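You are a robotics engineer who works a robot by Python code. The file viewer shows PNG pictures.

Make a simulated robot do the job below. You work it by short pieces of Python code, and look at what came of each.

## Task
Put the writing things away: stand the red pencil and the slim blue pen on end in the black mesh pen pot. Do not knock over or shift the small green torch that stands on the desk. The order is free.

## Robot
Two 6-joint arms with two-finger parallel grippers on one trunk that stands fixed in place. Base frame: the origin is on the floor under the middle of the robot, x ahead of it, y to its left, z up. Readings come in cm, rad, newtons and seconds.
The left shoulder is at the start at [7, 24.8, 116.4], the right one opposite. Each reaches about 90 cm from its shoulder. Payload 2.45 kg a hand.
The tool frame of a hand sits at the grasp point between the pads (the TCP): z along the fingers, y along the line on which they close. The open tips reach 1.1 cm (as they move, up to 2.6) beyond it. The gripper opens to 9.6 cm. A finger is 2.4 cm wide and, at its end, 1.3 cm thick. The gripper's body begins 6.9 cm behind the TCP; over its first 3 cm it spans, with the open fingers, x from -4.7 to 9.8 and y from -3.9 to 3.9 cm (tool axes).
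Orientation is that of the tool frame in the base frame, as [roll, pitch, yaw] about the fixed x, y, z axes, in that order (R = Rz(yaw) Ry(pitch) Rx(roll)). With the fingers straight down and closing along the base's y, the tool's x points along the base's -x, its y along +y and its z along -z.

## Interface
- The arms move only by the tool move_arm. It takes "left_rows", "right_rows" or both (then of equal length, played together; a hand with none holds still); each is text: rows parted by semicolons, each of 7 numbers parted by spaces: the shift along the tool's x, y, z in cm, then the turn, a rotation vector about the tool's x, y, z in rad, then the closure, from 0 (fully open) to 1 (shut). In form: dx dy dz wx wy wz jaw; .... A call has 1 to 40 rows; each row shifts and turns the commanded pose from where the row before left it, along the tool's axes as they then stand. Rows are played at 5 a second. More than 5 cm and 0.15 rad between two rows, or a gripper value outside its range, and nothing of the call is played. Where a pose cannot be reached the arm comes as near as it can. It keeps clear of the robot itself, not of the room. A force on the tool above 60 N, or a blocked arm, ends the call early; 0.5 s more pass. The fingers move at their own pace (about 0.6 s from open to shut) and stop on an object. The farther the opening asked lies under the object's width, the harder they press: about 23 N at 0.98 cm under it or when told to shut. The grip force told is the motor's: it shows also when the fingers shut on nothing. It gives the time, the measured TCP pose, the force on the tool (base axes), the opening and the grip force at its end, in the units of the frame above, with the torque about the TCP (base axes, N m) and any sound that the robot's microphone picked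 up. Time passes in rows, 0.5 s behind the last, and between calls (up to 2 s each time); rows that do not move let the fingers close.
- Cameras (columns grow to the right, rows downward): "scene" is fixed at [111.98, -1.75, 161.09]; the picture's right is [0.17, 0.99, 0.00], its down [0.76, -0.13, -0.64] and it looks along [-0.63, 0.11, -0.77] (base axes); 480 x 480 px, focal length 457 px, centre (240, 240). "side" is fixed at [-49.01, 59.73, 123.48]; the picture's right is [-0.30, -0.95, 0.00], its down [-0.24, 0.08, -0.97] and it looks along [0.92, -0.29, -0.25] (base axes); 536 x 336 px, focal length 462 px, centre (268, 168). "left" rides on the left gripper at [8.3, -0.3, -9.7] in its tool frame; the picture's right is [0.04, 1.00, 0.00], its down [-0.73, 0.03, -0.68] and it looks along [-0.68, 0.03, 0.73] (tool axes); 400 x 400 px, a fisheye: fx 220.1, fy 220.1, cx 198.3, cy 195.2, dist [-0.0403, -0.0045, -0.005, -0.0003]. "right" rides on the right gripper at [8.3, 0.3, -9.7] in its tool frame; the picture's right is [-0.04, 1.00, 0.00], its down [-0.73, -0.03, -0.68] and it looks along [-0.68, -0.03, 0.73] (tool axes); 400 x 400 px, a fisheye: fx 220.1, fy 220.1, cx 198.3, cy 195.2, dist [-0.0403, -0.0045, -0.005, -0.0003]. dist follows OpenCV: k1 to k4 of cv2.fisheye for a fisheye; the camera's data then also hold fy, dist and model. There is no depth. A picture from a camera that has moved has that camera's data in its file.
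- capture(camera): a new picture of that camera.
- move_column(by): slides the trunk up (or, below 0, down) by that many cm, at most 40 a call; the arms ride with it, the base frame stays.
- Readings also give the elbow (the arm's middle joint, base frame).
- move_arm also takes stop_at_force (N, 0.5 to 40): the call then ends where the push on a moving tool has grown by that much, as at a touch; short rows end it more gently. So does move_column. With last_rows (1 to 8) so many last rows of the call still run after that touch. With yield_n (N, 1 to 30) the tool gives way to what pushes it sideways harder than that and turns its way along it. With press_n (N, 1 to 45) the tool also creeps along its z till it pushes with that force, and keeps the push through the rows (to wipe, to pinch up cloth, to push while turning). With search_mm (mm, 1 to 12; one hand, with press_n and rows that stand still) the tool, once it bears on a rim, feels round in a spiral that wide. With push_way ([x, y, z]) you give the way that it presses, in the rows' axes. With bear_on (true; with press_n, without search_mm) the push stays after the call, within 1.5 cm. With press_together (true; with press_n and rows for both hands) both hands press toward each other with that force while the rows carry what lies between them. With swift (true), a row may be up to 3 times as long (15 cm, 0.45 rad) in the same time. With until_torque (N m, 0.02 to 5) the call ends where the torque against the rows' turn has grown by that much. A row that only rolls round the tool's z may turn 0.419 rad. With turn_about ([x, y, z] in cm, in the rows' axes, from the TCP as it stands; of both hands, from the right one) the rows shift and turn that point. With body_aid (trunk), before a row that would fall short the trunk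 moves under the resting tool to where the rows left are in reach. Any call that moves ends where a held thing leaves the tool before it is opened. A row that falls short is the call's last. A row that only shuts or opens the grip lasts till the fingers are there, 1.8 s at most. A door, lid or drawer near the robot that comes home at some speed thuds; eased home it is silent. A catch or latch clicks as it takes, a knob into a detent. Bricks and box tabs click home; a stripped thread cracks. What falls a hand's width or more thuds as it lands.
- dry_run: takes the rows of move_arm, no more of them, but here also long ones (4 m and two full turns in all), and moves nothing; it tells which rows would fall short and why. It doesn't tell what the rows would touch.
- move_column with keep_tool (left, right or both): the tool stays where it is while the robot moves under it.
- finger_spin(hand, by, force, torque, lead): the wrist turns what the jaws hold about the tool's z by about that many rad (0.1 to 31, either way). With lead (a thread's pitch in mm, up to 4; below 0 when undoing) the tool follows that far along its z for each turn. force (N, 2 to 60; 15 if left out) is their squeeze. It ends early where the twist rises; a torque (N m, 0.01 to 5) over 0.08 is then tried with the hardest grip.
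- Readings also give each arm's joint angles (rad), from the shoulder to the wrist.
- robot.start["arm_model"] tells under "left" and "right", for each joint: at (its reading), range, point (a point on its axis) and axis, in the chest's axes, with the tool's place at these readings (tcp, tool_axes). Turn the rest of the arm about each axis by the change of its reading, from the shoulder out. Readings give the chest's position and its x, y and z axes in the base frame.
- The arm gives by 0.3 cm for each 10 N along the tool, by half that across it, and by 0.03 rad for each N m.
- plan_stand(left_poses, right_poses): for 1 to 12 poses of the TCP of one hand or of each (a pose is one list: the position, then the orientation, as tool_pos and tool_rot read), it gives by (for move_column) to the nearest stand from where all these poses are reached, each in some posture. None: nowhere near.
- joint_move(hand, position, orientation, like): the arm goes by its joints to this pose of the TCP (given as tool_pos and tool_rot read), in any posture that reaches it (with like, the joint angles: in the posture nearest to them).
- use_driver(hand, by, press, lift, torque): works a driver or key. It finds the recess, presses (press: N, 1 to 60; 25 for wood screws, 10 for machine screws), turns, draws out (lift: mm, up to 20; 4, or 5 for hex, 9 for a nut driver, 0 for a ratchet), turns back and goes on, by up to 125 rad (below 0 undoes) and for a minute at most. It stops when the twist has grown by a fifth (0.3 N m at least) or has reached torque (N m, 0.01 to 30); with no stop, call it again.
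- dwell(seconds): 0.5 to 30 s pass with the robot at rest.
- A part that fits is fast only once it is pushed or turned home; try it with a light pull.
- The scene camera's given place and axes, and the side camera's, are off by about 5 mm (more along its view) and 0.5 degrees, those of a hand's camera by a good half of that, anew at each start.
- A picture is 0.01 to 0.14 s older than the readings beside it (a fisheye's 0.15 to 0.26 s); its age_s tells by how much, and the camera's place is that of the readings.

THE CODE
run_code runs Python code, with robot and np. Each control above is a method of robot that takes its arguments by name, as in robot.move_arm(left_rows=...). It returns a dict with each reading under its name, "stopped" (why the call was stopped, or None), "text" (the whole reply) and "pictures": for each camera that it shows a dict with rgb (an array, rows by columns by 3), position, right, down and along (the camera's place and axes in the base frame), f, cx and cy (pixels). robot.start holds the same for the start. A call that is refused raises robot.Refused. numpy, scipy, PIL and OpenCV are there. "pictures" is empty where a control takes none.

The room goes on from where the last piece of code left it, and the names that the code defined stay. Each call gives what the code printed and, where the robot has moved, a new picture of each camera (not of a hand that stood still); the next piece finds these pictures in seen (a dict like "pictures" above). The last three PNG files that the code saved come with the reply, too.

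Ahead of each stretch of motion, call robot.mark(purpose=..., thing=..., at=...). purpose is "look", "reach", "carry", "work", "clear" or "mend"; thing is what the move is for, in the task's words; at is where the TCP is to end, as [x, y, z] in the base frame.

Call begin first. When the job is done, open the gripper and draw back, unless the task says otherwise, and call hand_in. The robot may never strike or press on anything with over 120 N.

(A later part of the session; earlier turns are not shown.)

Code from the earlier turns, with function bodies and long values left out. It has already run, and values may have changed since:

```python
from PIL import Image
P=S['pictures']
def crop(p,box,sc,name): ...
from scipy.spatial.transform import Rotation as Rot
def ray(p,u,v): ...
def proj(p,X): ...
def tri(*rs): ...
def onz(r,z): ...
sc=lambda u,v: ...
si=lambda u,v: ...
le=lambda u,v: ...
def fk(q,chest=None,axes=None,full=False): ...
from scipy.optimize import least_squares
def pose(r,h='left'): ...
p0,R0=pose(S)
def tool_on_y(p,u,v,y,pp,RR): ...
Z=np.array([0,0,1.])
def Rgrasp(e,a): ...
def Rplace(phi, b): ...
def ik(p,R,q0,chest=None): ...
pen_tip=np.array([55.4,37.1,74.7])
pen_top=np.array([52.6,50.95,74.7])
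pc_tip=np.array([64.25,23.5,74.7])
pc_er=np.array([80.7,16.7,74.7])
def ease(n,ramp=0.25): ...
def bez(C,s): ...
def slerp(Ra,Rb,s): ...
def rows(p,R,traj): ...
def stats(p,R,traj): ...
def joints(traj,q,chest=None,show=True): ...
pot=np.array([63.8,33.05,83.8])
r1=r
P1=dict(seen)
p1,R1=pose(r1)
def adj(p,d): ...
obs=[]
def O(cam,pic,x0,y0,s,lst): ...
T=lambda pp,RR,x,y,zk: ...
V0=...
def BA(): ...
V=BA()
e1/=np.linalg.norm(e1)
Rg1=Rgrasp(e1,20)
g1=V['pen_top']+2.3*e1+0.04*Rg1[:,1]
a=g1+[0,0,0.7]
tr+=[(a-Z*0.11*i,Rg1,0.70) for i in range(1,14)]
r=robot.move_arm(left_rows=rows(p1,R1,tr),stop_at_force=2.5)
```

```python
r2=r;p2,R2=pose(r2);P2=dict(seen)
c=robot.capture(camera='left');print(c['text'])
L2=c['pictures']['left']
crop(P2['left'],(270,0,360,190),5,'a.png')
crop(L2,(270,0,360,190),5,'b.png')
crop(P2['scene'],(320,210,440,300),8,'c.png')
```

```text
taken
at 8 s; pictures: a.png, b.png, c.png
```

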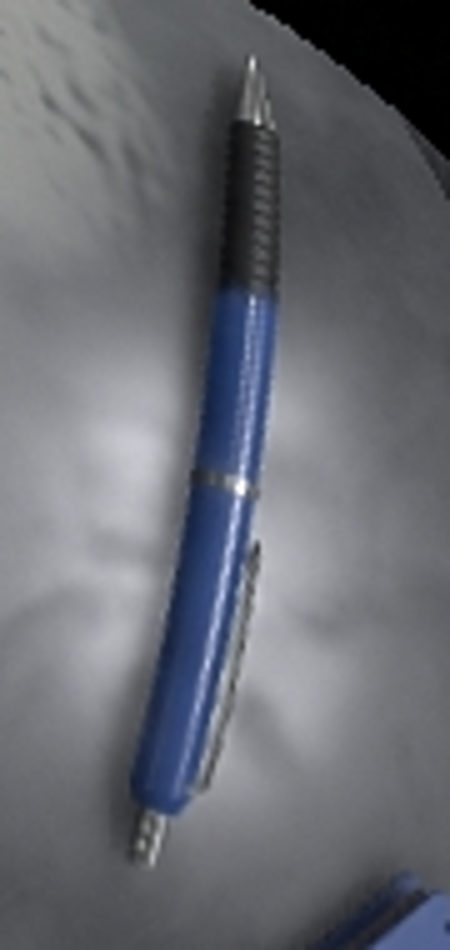

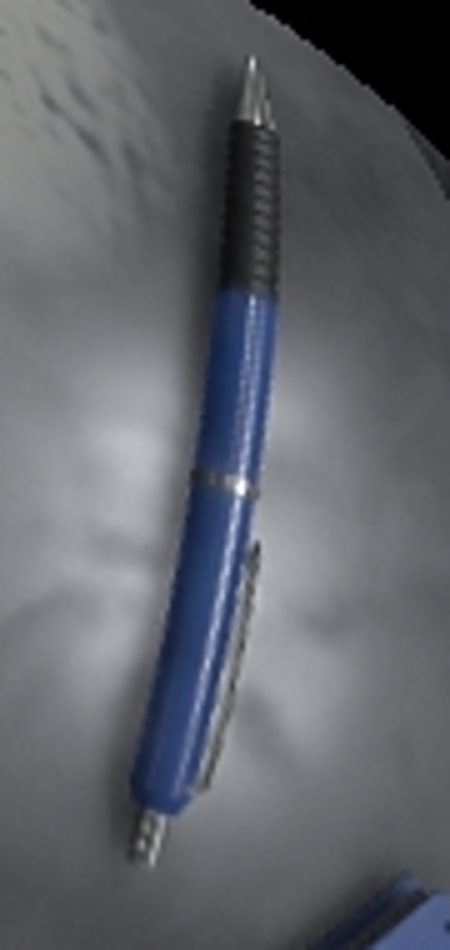

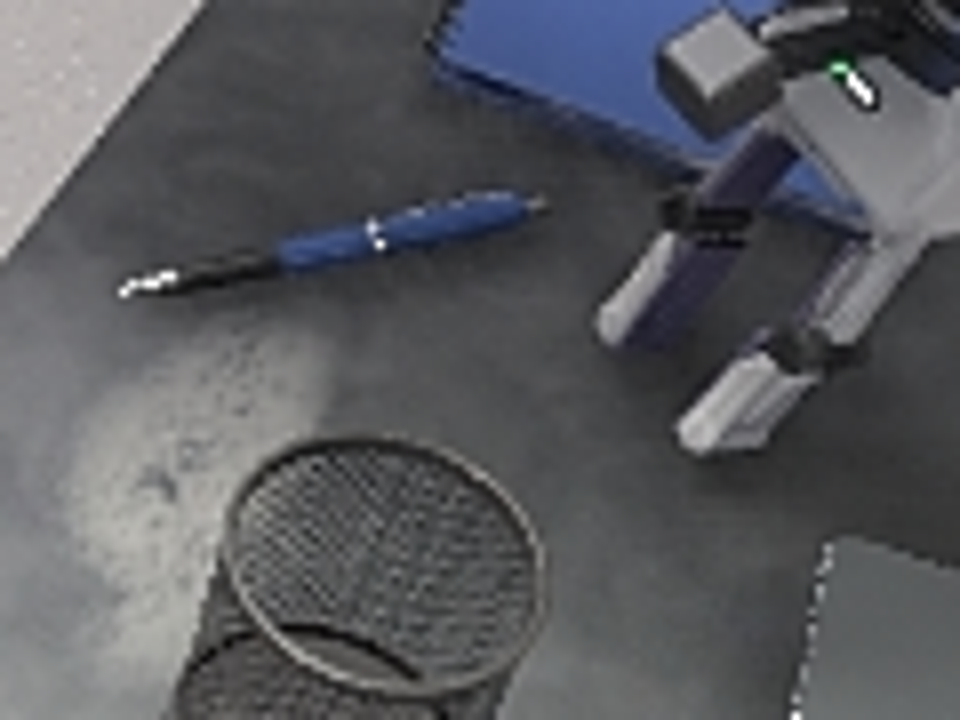

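```python
La=adj(L2,V['left']);Sa=adj(P2['scene'],V['scene'])
for nm,l,s_ in (('tip',(252,55),(118,294)),('top',(144,862),(550,204)),('ring',(226,486),(376,236))):
    ra=ray(La,270+l[0]/5,l[1]/5);rb=ray(Sa,320+s_[0]/8,210+s_[1]/8)
    print(nm,tri(ra,rb),onz(ra,75.5),onz(rb,75.5))
print('notebook',onz(ray(Sa,375,218),75.5),onz(ray(Sa,431,241),75.5))
```

```text
tip (array([46.347, 32.252, 75.102]), [0.03, 0.03]) [46.583 32.603 75.5  ] [46.609 32.096 75.5  ]
top (array([45.022, 46.551, 75.043]), [0.05, 0.05]) [45.349 46.497 75.5  ] [45.317 46.287 75.5  ]
ring (array([45.63 , 40.663, 75.285]), [0.09, 0.09]) [45.853 40.752 75.5  ] [45.681 40.558 75.5  ]
notebook [39.148 44.994 75.5  ] [48.677 55.811 75.5  ]
at 8 s; pictures: none, as the robot has not moved
```

```python
pc=np.array([g1[0],g1[1],p2[2]]);Rc=Rg1.copy()
pen_top=np.array([45.28,46.45,75.5]);pen_tip=np.array([46.53,32.45,75.5])
e1=(pen_tip-pen_top)/np.linalg.norm(pen_tip-pen_top)
Rg1=Rgrasp(e1,20)
g1=pen_top+2.3*e1+0.06*Rg1[:,1];g1[2]=78.03
tr=[(bez([pc,pc+Z*3.5,g1+Z*3.5,g1+Z*3,g1],s),slerp(Rc,Rg1,min(1,s*1.4)),0.70) for s in ease(11,0.2)]
print(stats(pc,Rc,tr));print(np.array([t[0] for t in tr]))
robot.mark(purpose='mend',thing='slim blue pen',at=g1.round(1).tolist())
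r=robot.move_arm(left_rows=rows(pc,Rc,tr));print(r['text']);print(g1)
```

```text
(11, np.float64(1.58), np.float64(0.016))
[[52.399 48.278 78.38 ]
 [51.86  47.959 79.39 ]
 [50.784 47.323 80.197]
 [49.49  46.558 80.69 ]
 [48.206 45.799 80.909]
 [47.095 45.142 80.879]
 [46.257 44.646 80.612]
 [45.727 44.333 80.108]
 [45.48  44.187 79.35 ]
 [45.426 44.155 78.453]
 [45.425 44.154 78.03 ]]
time: 10.2
left_tool_pos: [45.4, 44.04, 77.9]
left_tool_rot: [-3.137, -0.349, -1.479]
left_contact_force: [0.4, -0.2, 0.0]
left_wrist_torque: [0.0, 0.04, 0.0]
left_gripper_width: 2.83
left_gripper_force: 0.0
left_joint angles: [2.068, 0.831, 0.0, 1.74, -0.202, -0.398, 1.127]
left_elbow: [30.81, 52.66, 125.88]
right_tool_pos: [67.97, -24.7, 100.96]
right_tool_rot: [-3.138, -0.002, -3.141]
right_contact_force: [0.4, -0.2, 0.9]
right_wrist_torque: [0.0, 0.0, 0.01]
right_gripper_width: 9.6
right_gripper_force: 0.1
right_joint angles: [2.19, 0.0, 0.0, 1.175, -0.002, -1.012, 0.0]
right_elbow: [39.63, -24.59, 135.76]
left joints allow a turn about the tool's z of: [4.014, -1.92]
trunk travel left (down, up): [-64.9, 19.1]
chest position: [0.57, 0.09, 116.44]
chest axes: [[1.0, 0.0, -0.0044], [0.0, 1.0, -0.0013], [0.0044, 0.0013, 1.0]]
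[45.425 44.154 78.03 ]
at 10 s; pictures: scene, left, side
```

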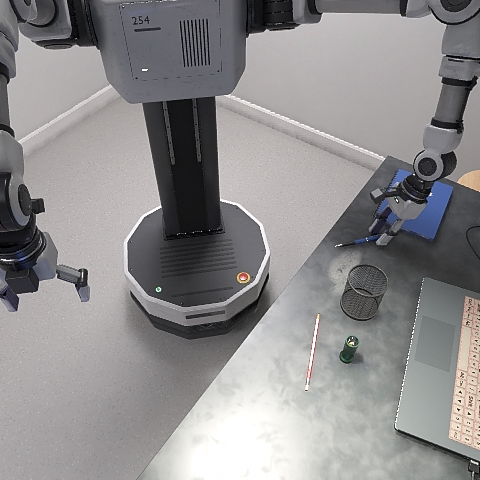

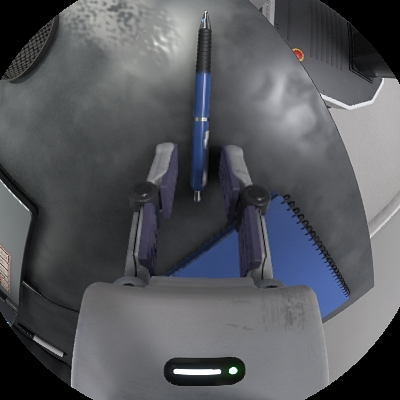

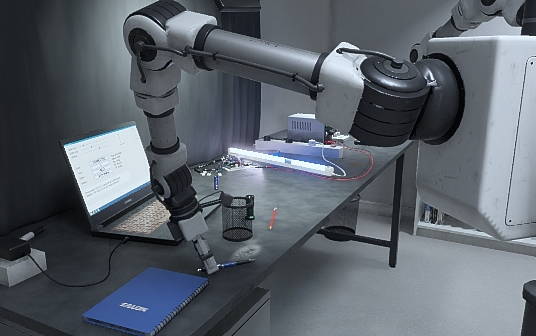

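```python
P3=dict(seen);r3=r
def brief(r):
    for k in ('time','left_tool_pos','left_tool_rot','left_contact_force','left_wrist_torque','left_gripper_width','left_gripper_force','left_joint angles','chest position','stopped'): print(k,r.get(k))
    t=r['text'].split('\n');i=[n for n,l in enumerate(t) if l.startswith('chest axes')]
    if i: print(t[i[0]+1:])
    print([l for l in t if 'sound' in l or 'heard' in l])
pc,Rc=g1.copy(),Rg1.copy()
def go(tr,**kw):
    global pc,Rc
    r=robot.move_arm(left_rows=rows(pc,Rc,tr),**kw);brief(r)
    if r['stopped']: pc,Rc=pose(r)
    else: pc,Rc=tr[-1][0].copy(),tr[-1][1].copy()
    print('cmd',pc,Rot.from_matrix(Rc).as_euler('xyz'))
    return r
robot.mark(purpose='reach',thing='slim blue pen',at=g1.round(1).tolist())
r=go([(g1+Z*0.07,Rg1,0.85),(g1+Z*0.07,Rg1,1.0)])
```

```text
time 11.3
left_tool_pos [45.46, 44.16, 78.1]
left_tool_rot [-3.141, -0.351, -1.48]
left_contact_force [0.6, 1.0, 0.2]
left_wrist_torque [-0.05, 0.01, -0.01]
left_gripper_width 1.1
left_gripper_force 22.6
left_joint angles [2.07, 0.833, 0.0, 1.742, -0.204, -0.401, 1.129]
chest position [0.56, 0.09, 116.44]
stopped None
[]
[]
cmd [45.425 44.154 78.1  ] [ 3.142 -0.349 -1.482]
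at 11 s; pictures: scene, left, side
```

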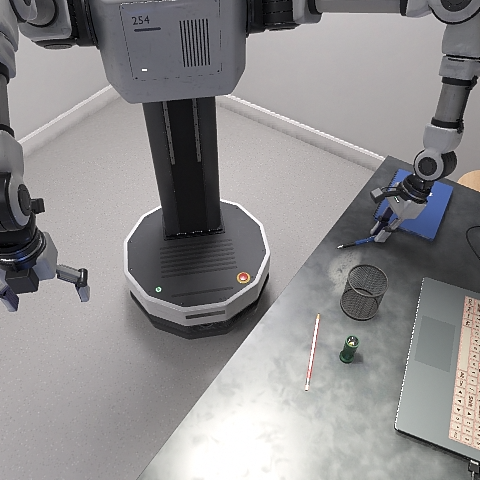

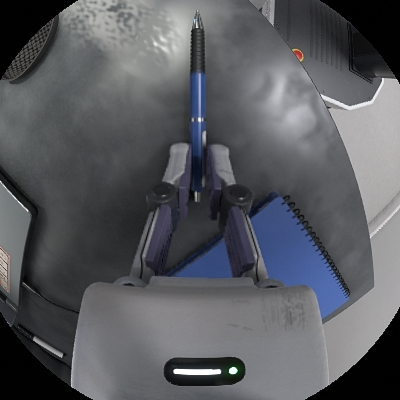

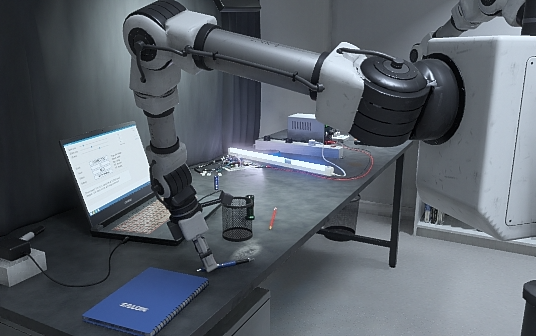

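```python
P4=dict(seen);r4=r;p4,R4=pose(r4)
La=adj(P4['left'],V['left'])
tipw=onz(ray(La,197.8,9.5),75.55);topw=onz(ray(La,197.5,202),75.55)
tipT=R4.T@(tipw-p4);topT=R4.T@(topw-p4);print(tipw,topw,tipT,topT,np.linalg.norm(tipT-topT))
pot=np.array([62.95,32.7,84.55])
Rp1=Rplace(95,29)
over1=np.array([62.95,32.9,87.3])-Rp1@tipT
def sm(s,a,b): 
    x=np.clip((s-a)/(b-a),0,1);return x
n=18
ss=ease(n);sr=np.r_[0,ease(n-2),1]
tr=[(bez([pc,pc+Z*14,over1+[-9,5,3],over1],s),slerp(Rc,Rp1,t),1.0) for s,t in zip(ss,sr)]
print(stats(pc,Rc,tr));joints(tr,r['left_joint angles'],r['chest position'])
for pp,RR,j in tr:
    t=pp+RR@tipT;print(t,np.hypot(*(t-pot)[:2]).round(1))
print(robot.dry_run(left_rows=rows(pc,Rc,tr))['text'])
```

```text
[46.982 32.592 75.55 ] [45.182 46.336 75.55 ] [10.071 -0.463  6.404] [-2.935  0.081  1.641] 13.861560746037922
(18, np.float64(2.58), np.float64(0.108))
[45.428 44.151 78.593] [ 2.073  0.831  0.     1.727 -0.208 -0.423  1.134] 0.0
[45.475 44.111 79.992] [ 2.125  0.842  0.     1.758 -0.341 -0.43   1.266] 0.0
[45.65  43.962 82.077] [ 2.199  0.836  0.     1.81  -0.569 -0.44   1.509] 0.0
[46.028 43.645 84.529] [ 2.273  0.798  0.     1.866 -0.797 -0.468  1.775] 0.0
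[46.616 43.16  86.995] [ 2.327  0.723  0.     1.912 -0.953 -0.506  1.993] 0.0
[47.382 42.538 89.295] [ 2.361  0.623  0.     1.94  -1.029 -0.545  2.142] 0.0
[48.313 41.797 91.413] [ 2.38   0.509  0.     1.949 -1.048 -0.583  2.239] 0.0
[49.394 40.953 93.33 ] [ 2.386  0.39   0.     1.941 -1.033 -0.624  2.301] 0.0
[50.613 40.024 95.031] [ 2.382  0.272  0.     1.916 -1.001 -0.672  2.338] 0.0
[51.956 39.026 96.498] [ 2.368  0.162  0.     1.875 -0.964 -0.731  2.361] 0.0
[53.41  37.976 97.714] [ 2.344  0.063  0.     1.82  -0.934 -0.802  2.377] 0.0
[54.96  36.89  98.661] [ 2.31  -0.023  0.     1.751 -0.915 -0.886  2.392] 0.0
[56.594 35.787 99.322] [ 2.263 -0.095  0.     1.669 -0.91  -0.981  2.405] 0.0
[58.297 34.682 99.68 ] [ 2.204 -0.151  0.     1.574 -0.92  -1.086  2.416] 0.0
[59.95  33.657 99.725] [ 2.141 -0.19   0.     1.474 -0.937 -1.185  2.419] 0.0
[61.326 32.841 99.543] [ 2.085 -0.211  0.     1.385 -0.953 -1.262  2.412] 0.0
[62.234 32.322 99.313] [ 2.052 -0.219  0.     1.327 -0.956 -1.299  2.4  ] 0.0
[62.552 32.144 99.213] [ 2.042 -0.22   0.     1.307 -0.954 -1.307  2.392] 0.0
[46.925 32.584 76.02 ] 16.0
[46.967 32.601 77.175] 16.0
[47.125 32.64  78.572] 15.8
[47.47  32.681 80.018] 15.5
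[48.009 32.73  81.343] 14.9
[48.715 32.775 82.546] 14.2
[49.576 32.813 83.645] 13.4
[50.579 32.853 84.634] 12.4
[51.71  32.902 85.507] 11.2
[52.959 32.965 86.256] 10.0
[54.312 33.047 86.872] 8.6
[55.756 33.152 87.346] 7.2
[57.281 33.281 87.664] 5.7
[58.874 33.415 87.818] 4.1
[60.433 33.452 87.793] 2.6
[61.746 33.347 87.617] 1.4
[62.633 33.077 87.4  ] 0.5
[62.95 32.9  87.3 ] 0.2
every row is in reach
at 11 s; pictures: scene, side
```

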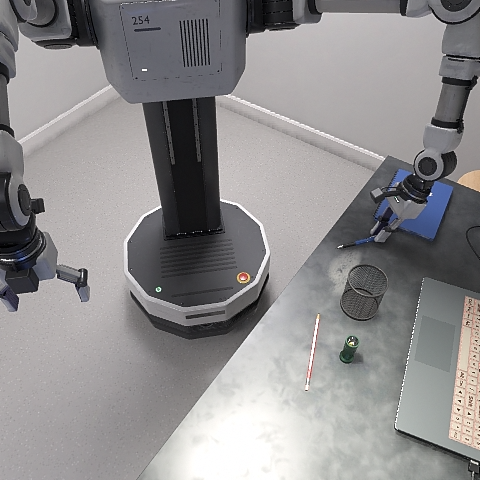

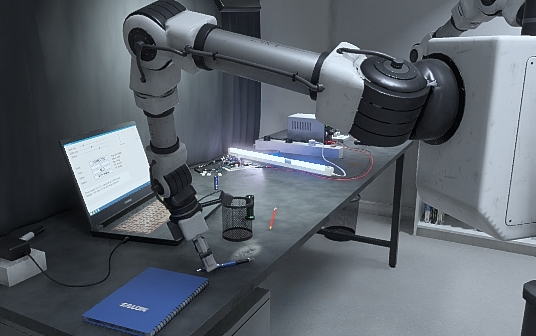

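```python
robot.mark(purpose='carry',thing='slim blue pen',at=(over1-Z*11.8).round(1).tolist())
r=go(tr)
```

```text
time 16.1
left_tool_pos [62.52, 32.1, 99.11]
left_tool_rot [-3.137, 1.064, -1.475]
left_contact_force [-0.9, 0.1, 0.1]
left_wrist_torque [0.01, -0.02, 0.01]
left_gripper_width 1.01
left_gripper_force 23.0
left_joint angles [2.059, -0.227, 0.0, 1.333, -0.949, -1.299, 2.409]
chest position [0.67, -0.06, 116.57]
stopped None
[]
[]
cmd [62.552 32.144 99.213] [ 3.142  1.065 -1.484]
at 16 s; pictures: scene, left, side
```

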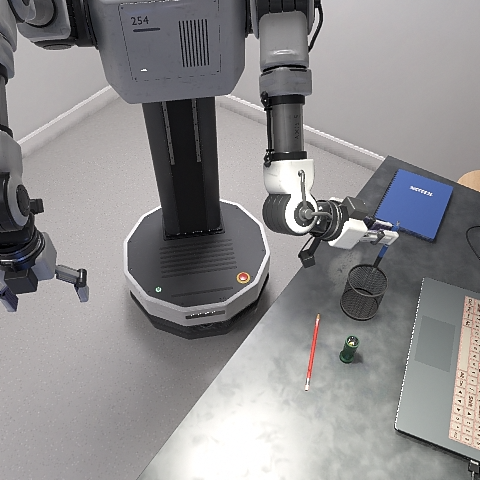

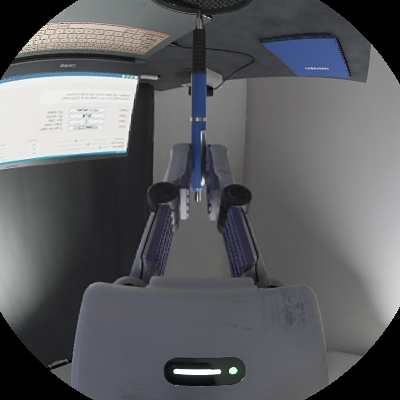

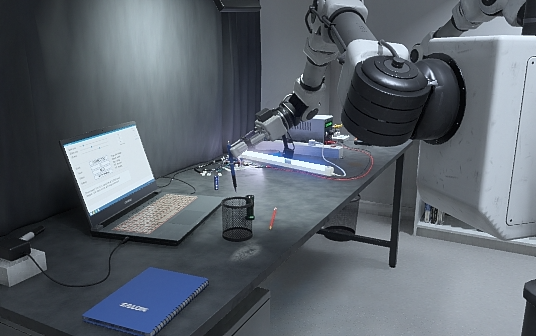

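```python
from PIL import ImageDraw
def show(p,cam,box,s,name,pts=(),circ=()):
    im=Image.fromarray(p['rgb']).crop(box);im=im.resize((im.width*s,im.height*s),Image.BICUBIC);d=ImageDraw.Draw(im);pa=adj(p,V[cam])
    for X in pts:
        u,v=(proj(pa,X)-box[:2])*s;d.ellipse([u-5,v-5,u+5,v+5],outline='yellow')
    for c,rad in circ:
        for t in np.linspace(0,2*np.pi,24,endpoint=False):
            u,v=(proj(pa,c+rad*np.array([np.cos(t),np.sin(t),0]))-box[:2])*s;d.ellipse([u-1,v-1,u+1,v+1],fill='red')
    im.save(name)
P5=dict(seen);r5=r;p5,R5=pose(r5)
pts=[p5+R5@tipT,p5+R5@topT];cs=[(pot-Z*.2,3.9),(np.array([pot[0],pot[1],75.2]),3.9)]
show(P5['scene'],'scene',(320,205,420,325),8,'a.png',pts,cs)
show(P5['side'],'side',(200,125,300,250),8,'b.png',pts,cs)
show(P5['left'],'left',(130,0,270,230),4,'c.png',pts,cs)
```

```text
at 16 s; pictures: a.png, b.png, c.png
```

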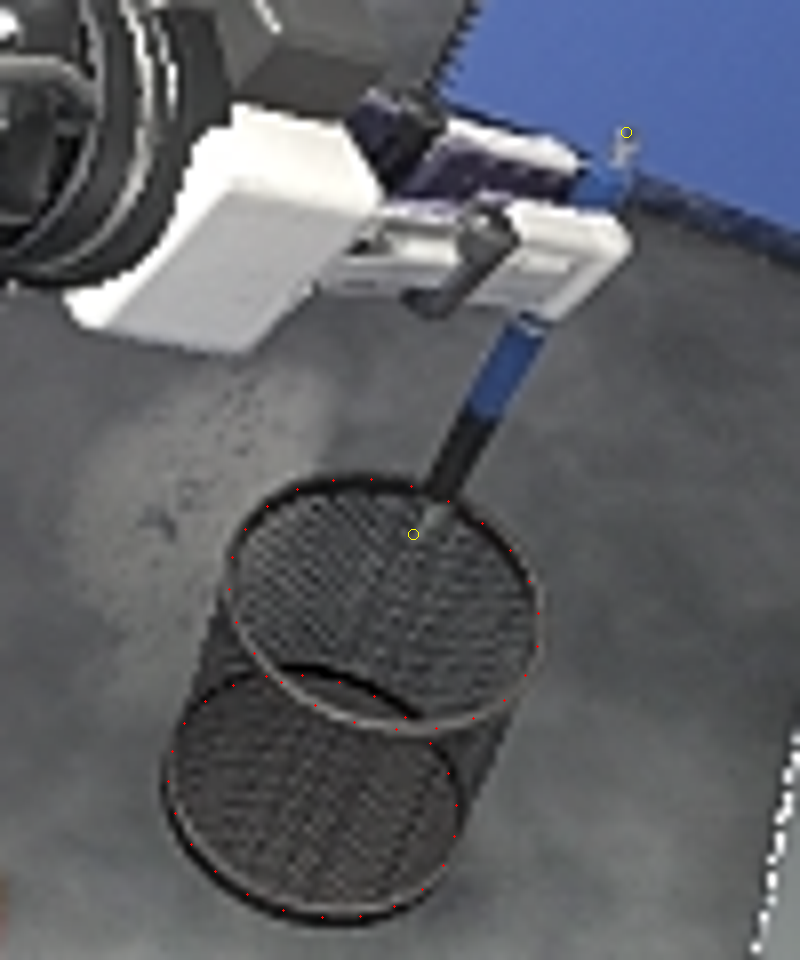

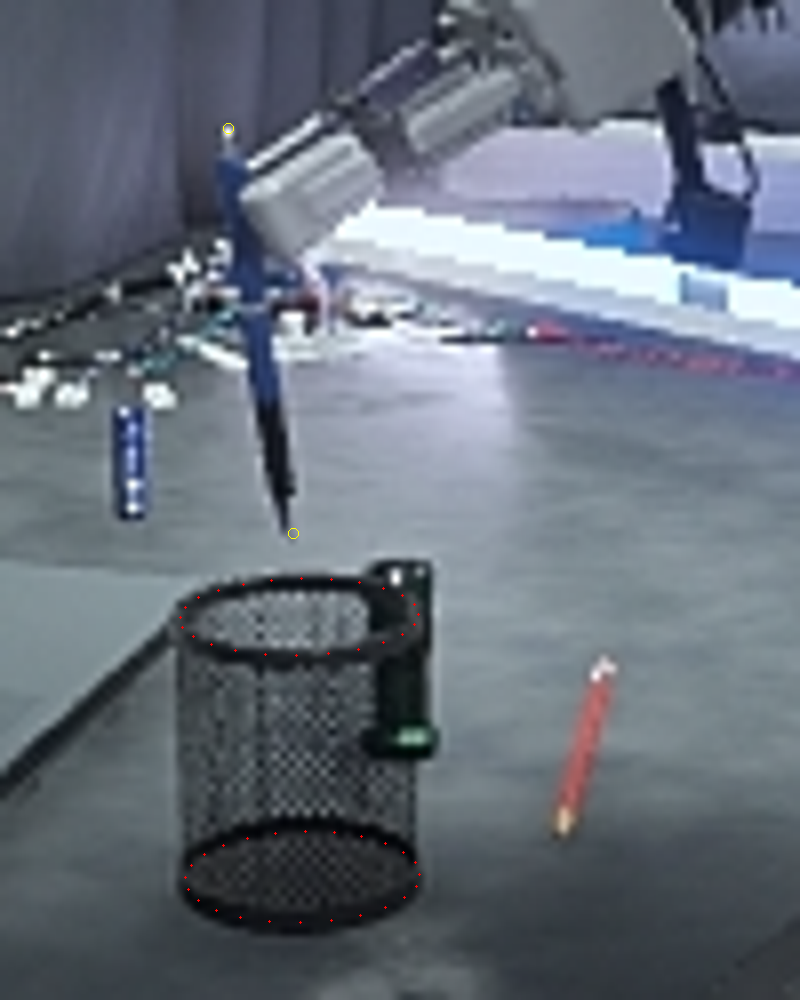

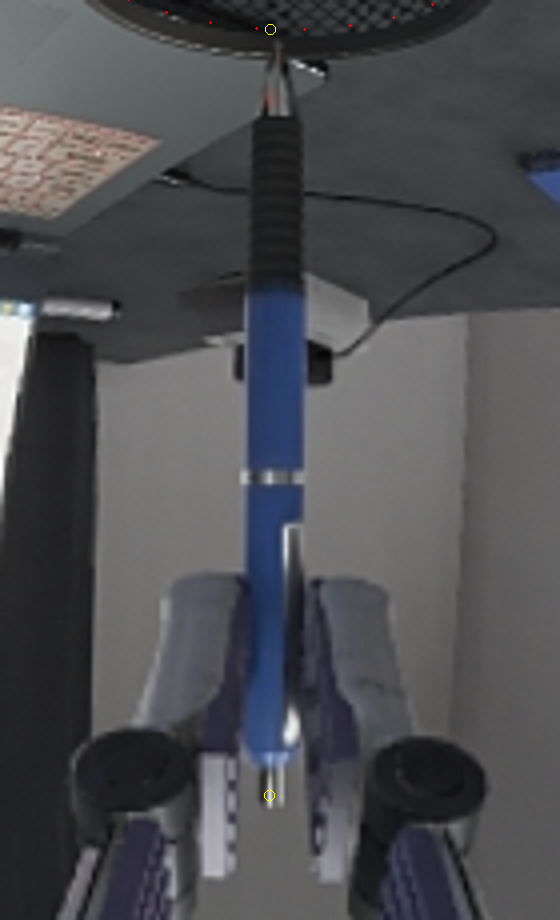

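```python
s0=pc.copy()
tr=[(s0-Z*d,Rp1,1.0) for d in list(np.arange(1,11.01,1))+list(11+0.18*np.arange(1,9))]
r=go(tr,stop_at_force=2.0)
p6,R6=pose(r);print('tip',p6+R6@tipT)
```

```text
time 22.1
left_tool_pos [62.51, 32.09, 87.5]
left_tool_rot [-3.134, 1.066, -1.475]
left_contact_force [0.4, 0.4, 0.9]
left_wrist_torque [0.05, 0.01, 0.01]
left_gripper_width 1.01
left_gripper_force 23.0
left_joint angles [1.796, -0.208, 0.0, 1.185, -1.019, -1.279, 2.531]
chest position [0.66, -0.07, 116.57]
stopped stopped in row 17 (left hand): the force on the tool changed by as much as was asked; the commanded pose now lies on the row's line, as far along as the tool got
["stopped in row 17 (left hand): the force on the tool changed by as much as was asked; the commanded pose now lies on the row's line, as far along as the tool got"]
[]
cmd [62.51 32.09 87.5 ] [-3.134  1.066 -1.475]
tip [62.949 32.866 75.59 ]
at 22 s; pictures: scene, left, side
```

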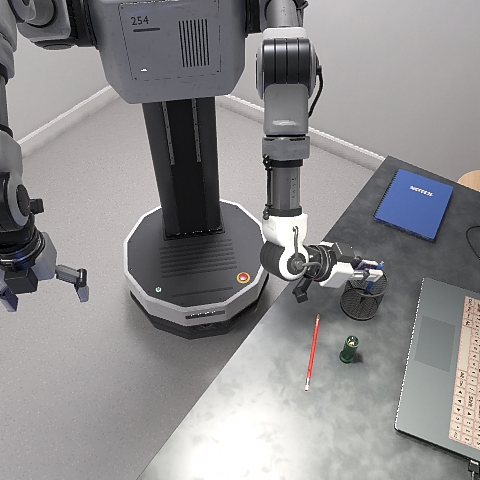

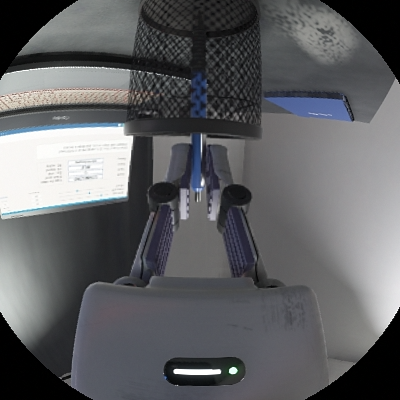

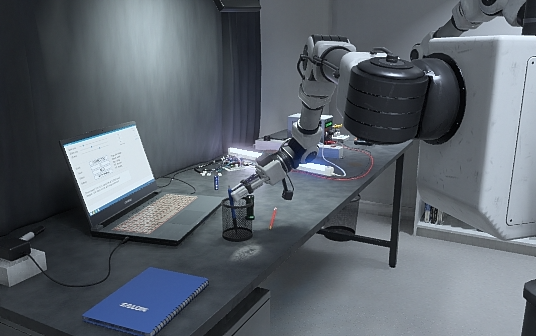

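```python
r6=r
def boxpts(x,y,z,n=6):
    return np.array(np.meshgrid(np.linspace(*x,n),np.linspace(*y,n),np.linspace(*z,n))).reshape(3,-1).T
def handpts(w):
    return {'fing':boxpts((-1.2,1.2),(-w/2-1.4,w/2+1.4),(-2,2.6)),'knuck':boxpts((-1.4,1.4),(-w/2-2.3,w/2+2.3),(-7,-1.3)),
      'body':boxpts((-2.6,2.6),(-3.9,3.9),(-12,-6.9)),'box':boxpts((-4.9,-2),(-2.2,2.2),(-12,-7.5)),'wrist':boxpts((-5,5),(-5,5),(-26,-12)),'cam':boxpts((6.5,11),(-2.2,2.2),(-13,-7))}
torch=np.array([74.35,26.15,81.95])
def dcyl(X,c,rad):
    dr=np.hypot(X[:,0]-c[0],X[:,1]-c[1])-rad;dz=X[:,2]-c[2]
    return np.where((dr<0)&(dz<0),np.maximum(dr,dz),np.hypot(np.maximum(dr,0),np.maximum(dz,0))).min()
def clear(tr,extra=None):
    for pp,RR,j in tr:
        H=handpts(max(0.8,9.6*(1-j)))
        if extra is not None: H['held']=extra
        H={k:pp+v@RR.T for k,v in H.items()}
        print(pp,'pot',min((round(float(dcyl(X,pot,4.15)),1),k) for k,X in H.items()),'torch',min((round(float(dcyl(X,torch,1.6)),1),k) for k,X in H.items()),'desk',min((round(float(X[:,2].min()-75.05),1),k) for k,X in H.items()))
Sa=adj(seen['scene'],V['scene'])
pc_tip=onz(ray(Sa,280+233/6,230+497/6),75.42);pc_er=onz(ray(Sa,280+160/6,230+962/6),75.42);print(pc_tip,pc_er)
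e2=(pc_er-pc_tip)/np.linalg.norm(pc_er-pc_tip)
Rg2=Rgrasp(e2,13);g2=pc_er-11.4*e2;g2[2]=77.92
pre2=g2+Z*3.5
n=18
ss=ease(n);sr=np.r_[0,ease(n-2,0.2),1]
trA=[(pc,Rc,0.72)]
trB=[(bez([pc,pc-Rc[:,2]*9+Z*1,pre2+Z*10,pre2],s),slerp(Rc,Rg2,t),0.72) for s,t in zip(ss,sr)]
print(stats(pc,Rc,trB));clear(trB+[(g2,Rg2,.72)]);joints(trB,r['left_joint angles'],r['chest position'])
print(robot.dry_run(left_rows=rows(pc,Rc,trB))['text'])
show(seen['scene'],'scene',(280,230,420,410),5,'a.png',[pc_tip,pc_er,torch],cs)
```

```text
[63.762 23.333 75.42 ] [79.978 16.382 75.42 ]
(18, np.float64(1.53), np.float64(0.119))
[62.537 31.815 87.686] pot (0.8, 'fing') torch (8.3, 'cam') desk (6.4, 'cam')
[62.638 31.043 88.19 ] pot (1.3, 'fing') torch (8.6, 'cam') desk (7.1, 'cam')
[62.86  29.92  88.871] pot (1.8, 'fing') torch (9.0, 'cam') desk (8.4, 'cam')
[63.23  28.639 89.552] pot (2.2, 'fing') torch (9.5, 'knuck') desk (10.0, 'cam')
[63.721 27.39  90.088] pot (2.8, 'fing') torch (9.1, 'fing') desk (11.6, 'cam')
[64.293 26.258 90.426] pot (3.5, 'fing') torch (8.7, 'fing') desk (12.2, 'fing')
[64.922 25.24  90.562] pot (4.4, 'fing') torch (8.2, 'fing') desk (12.3, 'fing')
[65.585 24.334 90.494] pot (4.9, 'fing') torch (7.7, 'fing') desk (12.1, 'fing')
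[66.262 23.539 90.217] pot (5.1, 'fing') torch (7.1, 'fing') desk (11.8, 'fing')
[66.929 22.851 89.729] pot (5.3, 'fing') torch (6.4, 'fing') desk (11.4, 'fing')
[67.565 22.27  89.026] pot (5.5, 'fing') torch (5.6, 'fing') desk (10.8, 'fing')
[68.146 21.792 88.105] pot (5.7, 'fing') torch (4.7, 'fing') desk (10.0, 'fing')
[68.651 21.416 86.963] pot (6.2, 'fing') torch (3.8, 'fing') desk (9.0, 'fing')
[69.058 21.14  85.596] pot (6.6, 'fing') torch (2.9, 'fing') desk (7.7, 'fing')
[69.331 20.97  84.104] pot (6.1, 'knuck') torch (2.5, 'fing') desk (6.2, 'fing')
[69.462 20.894 82.736] pot (5.6, 'box') torch (2.5, 'fing') desk (4.9, 'fing')
[69.497 20.875 81.769] pot (4.7, 'box') torch (2.3, 'knuck') desk (3.9, 'fing')
[69.5   20.873 81.42 ] pot (4.5, 'box') torch (2.1, 'knuck') desk (3.6, 'fing')
[69.5   20.873 77.92 ] pot (3.2, 'box') torch (1.8, 'knuck') desk (0.1, 'fing')
[62.537 31.815 87.686] [ 1.782 -0.206  0.     1.163 -1.019 -1.287  2.519] 0.0
[62.638 31.043 88.19 ] [ 1.797 -0.216  0.     1.159 -0.985 -1.286  2.517] 0.0
[62.86  29.92  88.871] [ 1.823 -0.224  0.     1.149 -0.912 -1.272  2.521] 0.0
[63.23  28.639 89.552] [ 1.852 -0.226  0.     1.133 -0.82  -1.251  2.531] 0.0
[63.721 27.39  90.088] [ 1.877 -0.224  0.     1.113 -0.727 -1.228  2.544] 0.0
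[64.293 26.258 90.426] [ 1.896 -0.218  0.     1.094 -0.639 -1.202  2.562] 0.0
[64.922 25.24  90.562] [ 1.911 -0.208  0.     1.078 -0.557 -1.171  2.583] 0.0
[65.585 24.334 90.494] [ 1.922 -0.195  0.     1.067 -0.479 -1.131  2.607] 0.0
[66.262 23.539 90.217] [ 1.929 -0.18   0.     1.063 -0.405 -1.082  2.634] 0.0
[66.929 22.851 89.729] [ 1.935 -0.163  0.     1.068 -0.334 -1.021  2.66 ] 0.0
[67.565 22.27  89.026] [ 1.937 -0.144  0.     1.081 -0.264 -0.948  2.684] 0.0
[68.146 21.792 88.105] [ 1.937 -0.124  0.     1.103 -0.193 -0.864  2.702] 0.0
[68.651 21.416 86.963] [ 1.933 -0.103  0.     1.132 -0.117 -0.768  2.711] 0.0
[69.058 21.14  85.596] [ 1.924 -0.081  0.     1.166 -0.03  -0.662  2.703] 0.0
[69.331 20.97  84.104] [ 1.91  -0.059  0.     1.202  0.074 -0.555  2.668] 0.0
[69.462 20.894 82.736] [ 1.892 -0.043  0.     1.225  0.172 -0.476  2.616] 0.0
[69.497 20.875 81.769] [ 1.874 -0.037  0.     1.227  0.216 -0.444  2.587] 0.0
[69.5   20.873 81.42 ] [ 1.866 -0.037  0.     1.222  0.217 -0.441  2.586] 0.0
every row is in reach
at 22 s; pictures: scene, side, a.png
```

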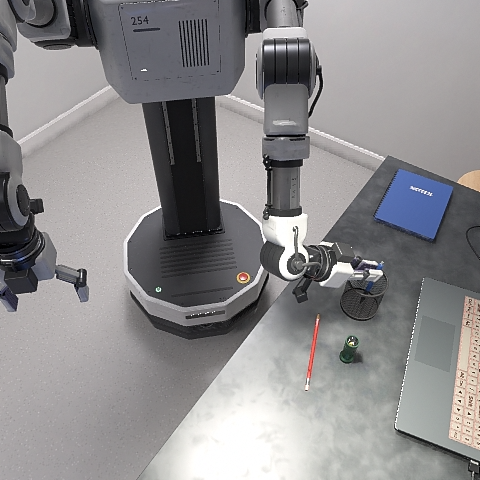

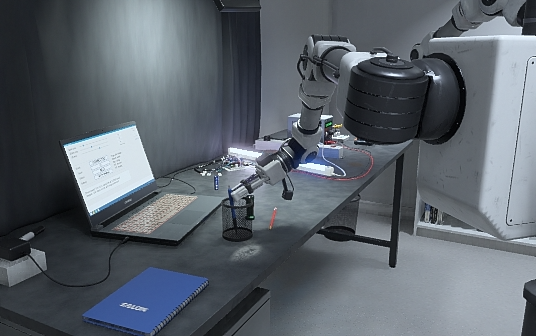

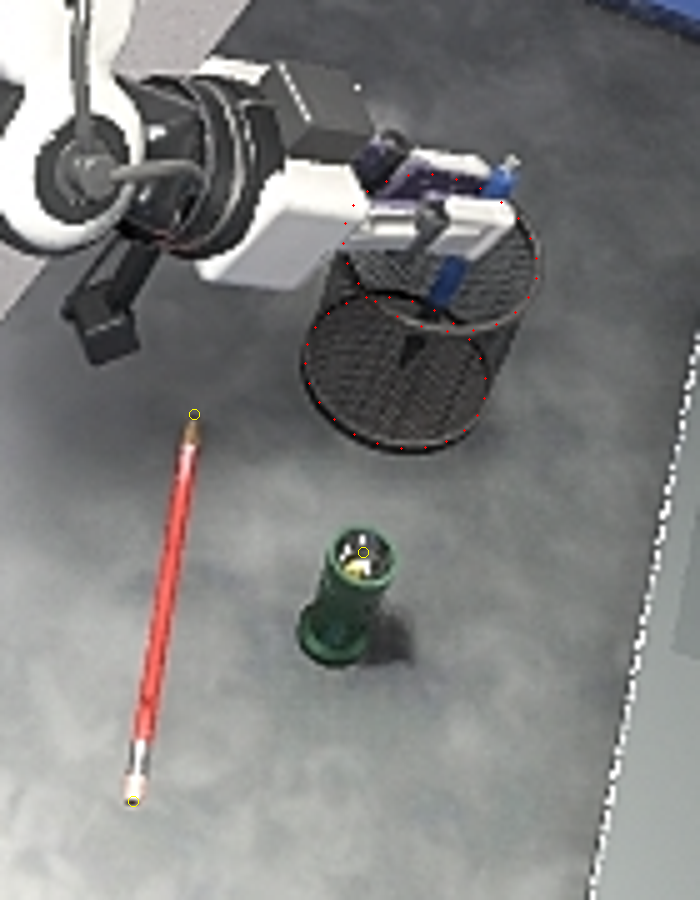

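```python
g2=pc_er-12.1*e2;g2[2]=77.92
pre2=g2+Z*3.5
back=pc-Rc[:,2]*3.0+Z*0.3
robot.mark(purpose='clear',thing='slim blue pen',at=back.round(1).tolist())
s0=pc.copy();Rs=Rc.copy()
r=go([(s0,Rs,0.86),(s0,Rs,0.76),(s0,Rs,0.76)]+[(s0+(back-s0)*s,Rs,0.76) for s in (0.2,0.6,1.0)])
assert not r['stopped'] and r['left_gripper_width']>2
ss=ease(16,0.2)
trB=[(bez([pc,pc-Rc[:,2]*6,pre2+Z*9,pre2],s),slerp(Rc,Rg2,s),0.76) for s in ss]
print(stats(pc,Rc,trB));clear(trB+[(g2,Rg2,.76)])
robot.mark(purpose='reach',thing='red pencil',at=g2.round(1).tolist())
r=go(trB)
```

```text
time 23.9
left_tool_pos [62.88, 29.37, 89.22]
left_tool_rot [-3.138, 1.067, -1.479]
left_contact_force [1.1, -0.6, -0.2]
left_wrist_torque [0.0, 0.01, -0.01]
left_gripper_width 2.33
left_gripper_force 0.1
left_joint angles [1.822, -0.257, 0.0, 1.166, -0.963, -1.316, 2.499]
chest position [0.67, -0.11, 116.57]
stopped None
[]
[]
cmd [62.738 29.474 89.251] [-3.134  1.066 -1.475]
(16, np.float64(1.58), np.float64(0.119))
[62.768 29.198 89.401] pot (2.5, 'fing') torch (9.5, 'knuck') desk (8.3, 'cam')
[62.896 28.456 89.769] pot (2.7, 'fing') torch (9.8, 'knuck') desk (9.3, 'cam')
[63.183 27.47  90.168] pot (3.0, 'fing') torch (9.7, 'fing') desk (10.6, 'cam')
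[63.603 26.492 90.437] pot (3.4, 'fing') torch (9.3, 'fing') desk (12.0, 'cam')
[64.117 25.589 90.541] pot (3.9, 'fing') torch (8.9, 'fing') desk (12.4, 'fing')
[64.699 24.763 90.473] pot (4.5, 'fing') torch (8.4, 'fing') desk (12.2, 'fing')
[65.325 24.016 90.228] pot (4.8, 'fing') torch (7.7, 'fing') desk (11.9, 'fing')
[65.969 23.35  89.799] pot (4.8, 'fing') torch (7.0, 'fing') desk (11.5, 'fing')
[66.605 22.767 89.18 ] pot (4.9, 'fing') torch (6.3, 'fing') desk (10.9, 'fing')
[67.209 22.27  88.364] pot (5.0, 'fing') torch (5.4, 'fing') desk (10.1, 'fing')
[67.755 21.862 87.347] pot (5.3, 'fing') torch (4.4, 'fing') desk (9.2, 'fing')
[68.218 21.543 86.122] pot (5.8, 'fing') torch (3.5, 'fing') desk (8.2, 'fing')
[68.572 21.317 84.682] pot (5.9, 'knuck') torch (2.9, 'fing') desk (6.8, 'fing')
[68.784 21.19  83.125] pot (5.6, 'knuck') torch (2.8, 'fing') desk (5.2, 'fing')
[68.851 21.152 81.892] pot (4.7, 'box') torch (2.7, 'knuck') desk (4.0, 'fing')
[68.856 21.149 81.42 ] pot (4.2, 'box') torch (2.5, 'knuck') desk (3.6, 'fing')
[68.856 21.149 77.92 ] pot (2.8, 'box') torch (2.3, 'knuck') desk (0.1, 'fing')
time 28.1
left_tool_pos [68.86, 21.01, 81.63]
left_tool_rot [-3.14, -0.224, -0.407]
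left_contact_force [-0.4, 0.4, -0.2]
left_wrist_torque [-0.01, -0.05, 0.01]
left_gripper_width 2.33
left_gripper_force 0.1
left_joint angles [1.899, -0.04, 0.0, 1.278, 0.225, -0.414, 2.576]
chest position [0.68, -0.04, 116.57]
stopped None
[]
[]
cmd [68.856 21.149 81.42 ] [ 3.142 -0.227 -0.405]
at 28 s; pictures: scene, left, side
```

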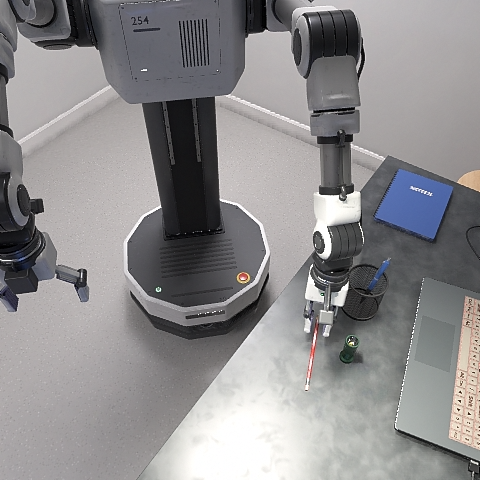

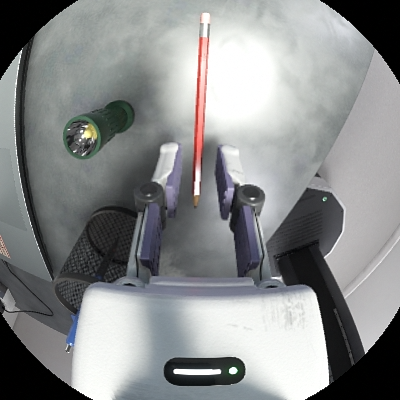

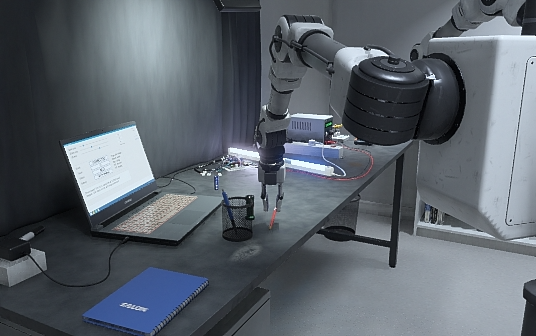

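```python
P7=dict(seen);r7=r;p7,R7=pose(r7)
La=adj(P7['left'],V['left'])
a=onz(ray(La,196.2,208),75.42);b=onz(ray(La,205.6,14),75.42);print(a,b,R7.T@(a-p7),R7.T@(b-p7))
t=onz(ray(La,82.5,137.5),81.9);print(t,R7.T@(t-p7))
show(P7['left'],'left',(50,0,270,230),4,'a.png',[pc_tip,pc_er,torch],cs)
show(P7['side'],'side',(200,125,310,250),8,'b.png',[],cs)
```

```text
[63.618 23.273 75.42 ] [79.411 16.454 75.42 ] [-6.947  0.005  4.787] [9.826 0.021 8.608]
[74.046 25.984 81.9  ] [ 2.784 -6.62   0.368]
at 28 s; pictures: a.png, b.png
```

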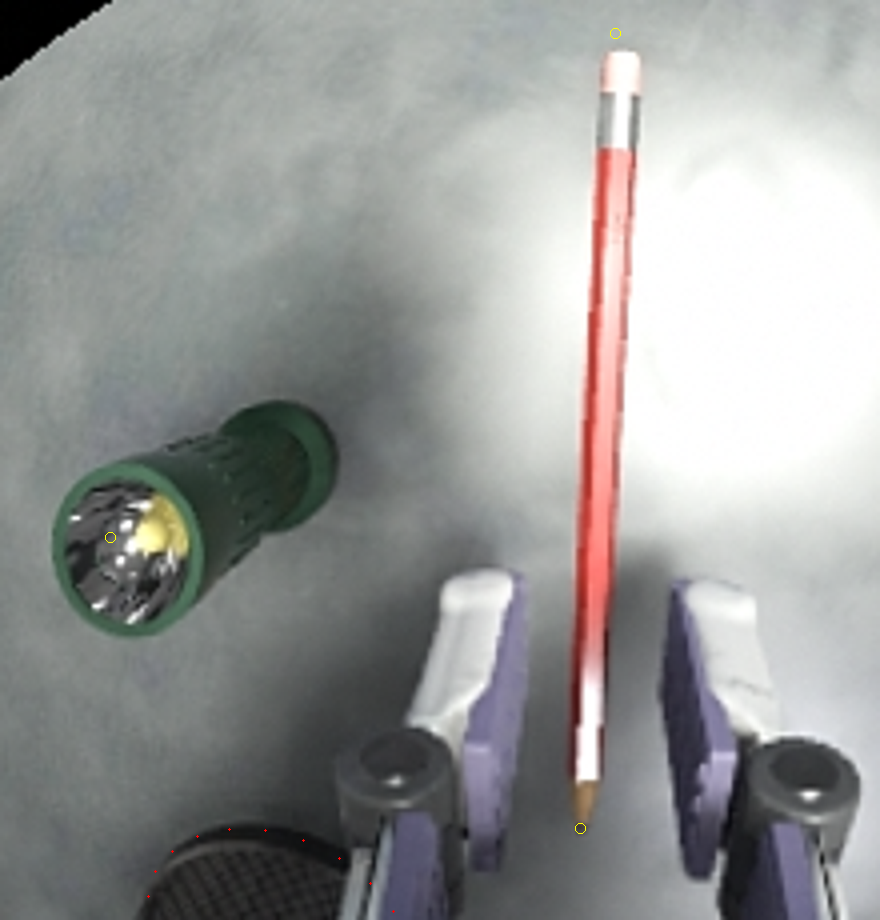

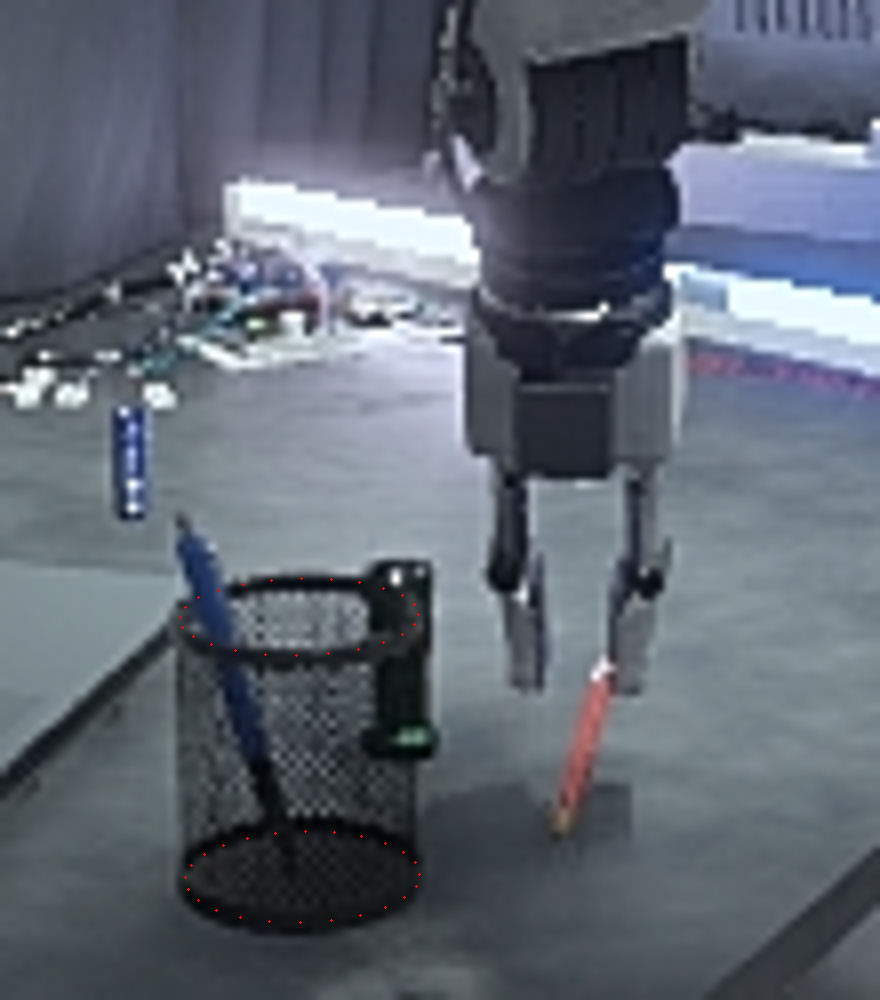

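```python
g2=np.array([68.83,21.08,77.85])
a=g2+Z*0.4
tr=[(pc+(a-pc)*s,Rg2,0.76) for s in np.linspace(0,1,6)[1:]]+[(a-Z*0.1*i,Rg2,0.76) for i in range(1,10)]
r=go(tr,stop_at_force=2.2)
```

```text
time 31.4
left_tool_pos [68.96, 21.05, 77.77]
left_tool_rot [-3.14, -0.224, -0.409]
left_contact_force [0.8, -0.4, 0.3]
left_wrist_torque [0.01, -0.01, 0.0]
left_gripper_width 2.33
left_gripper_force 0.1
left_joint angles [1.81, -0.04, 0.0, 1.213, 0.229, -0.393, 2.571]
chest position [0.68, -0.04, 116.57]
stopped stopped in row 13 (left hand): the force on the tool changed by as much as was asked; the commanded pose now lies on the row's line, as far along as the tool got
["stopped in row 13 (left hand): the force on the tool changed by as much as was asked; the commanded pose now lies on the row's line, as far along as the tool got"]
[]
cmd [68.96 21.05 77.77] [-3.14  -0.224 -0.409]
at 31 s; pictures: scene, left, side
```

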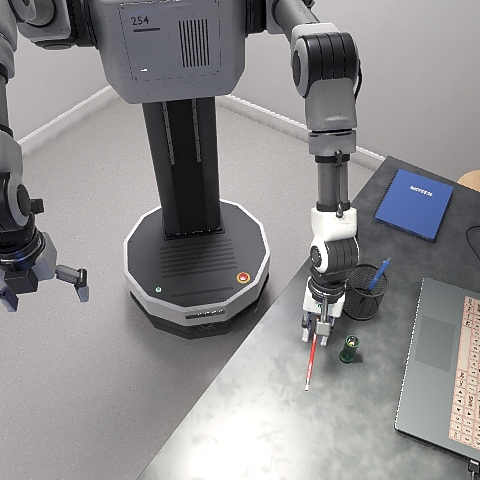

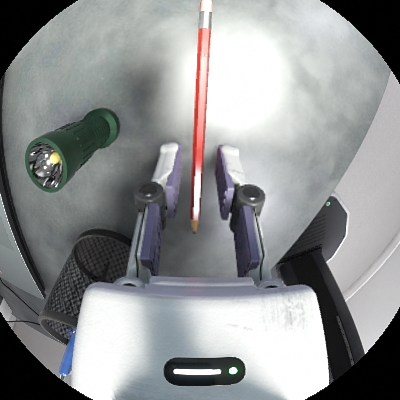

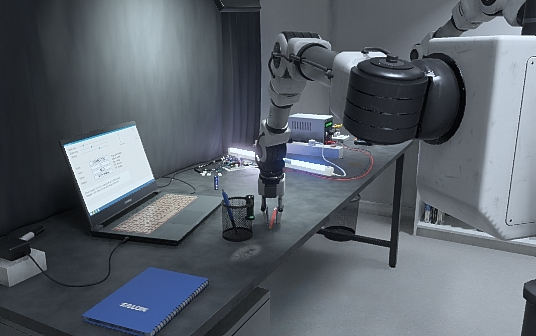

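```python
P8=dict(seen);r8=r
a=pc+Z*0.04-0.05*Rc[:,1];Rs=Rc.copy()
r=go([(a,Rs,0.88),(a,Rs,1.0)])
```

```text
time 32.4
left_tool_pos [68.98, 21.03, 77.79]
left_tool_rot [3.141, -0.226, -0.404]
left_contact_force [-0.6, -1.1, 0.0]
left_wrist_torque [0.0, 0.02, 0.03]
left_gripper_width 0.79
left_gripper_force 23.6
left_joint angles [1.81, -0.038, 0.0, 1.213, 0.239, -0.393, 2.562]
chest position [0.68, -0.04, 116.57]
stopped None
[]
[]
cmd [68.98  21.096 77.81 ] [-3.14  -0.224 -0.409]
at 32 s; pictures: scene, left, side
```

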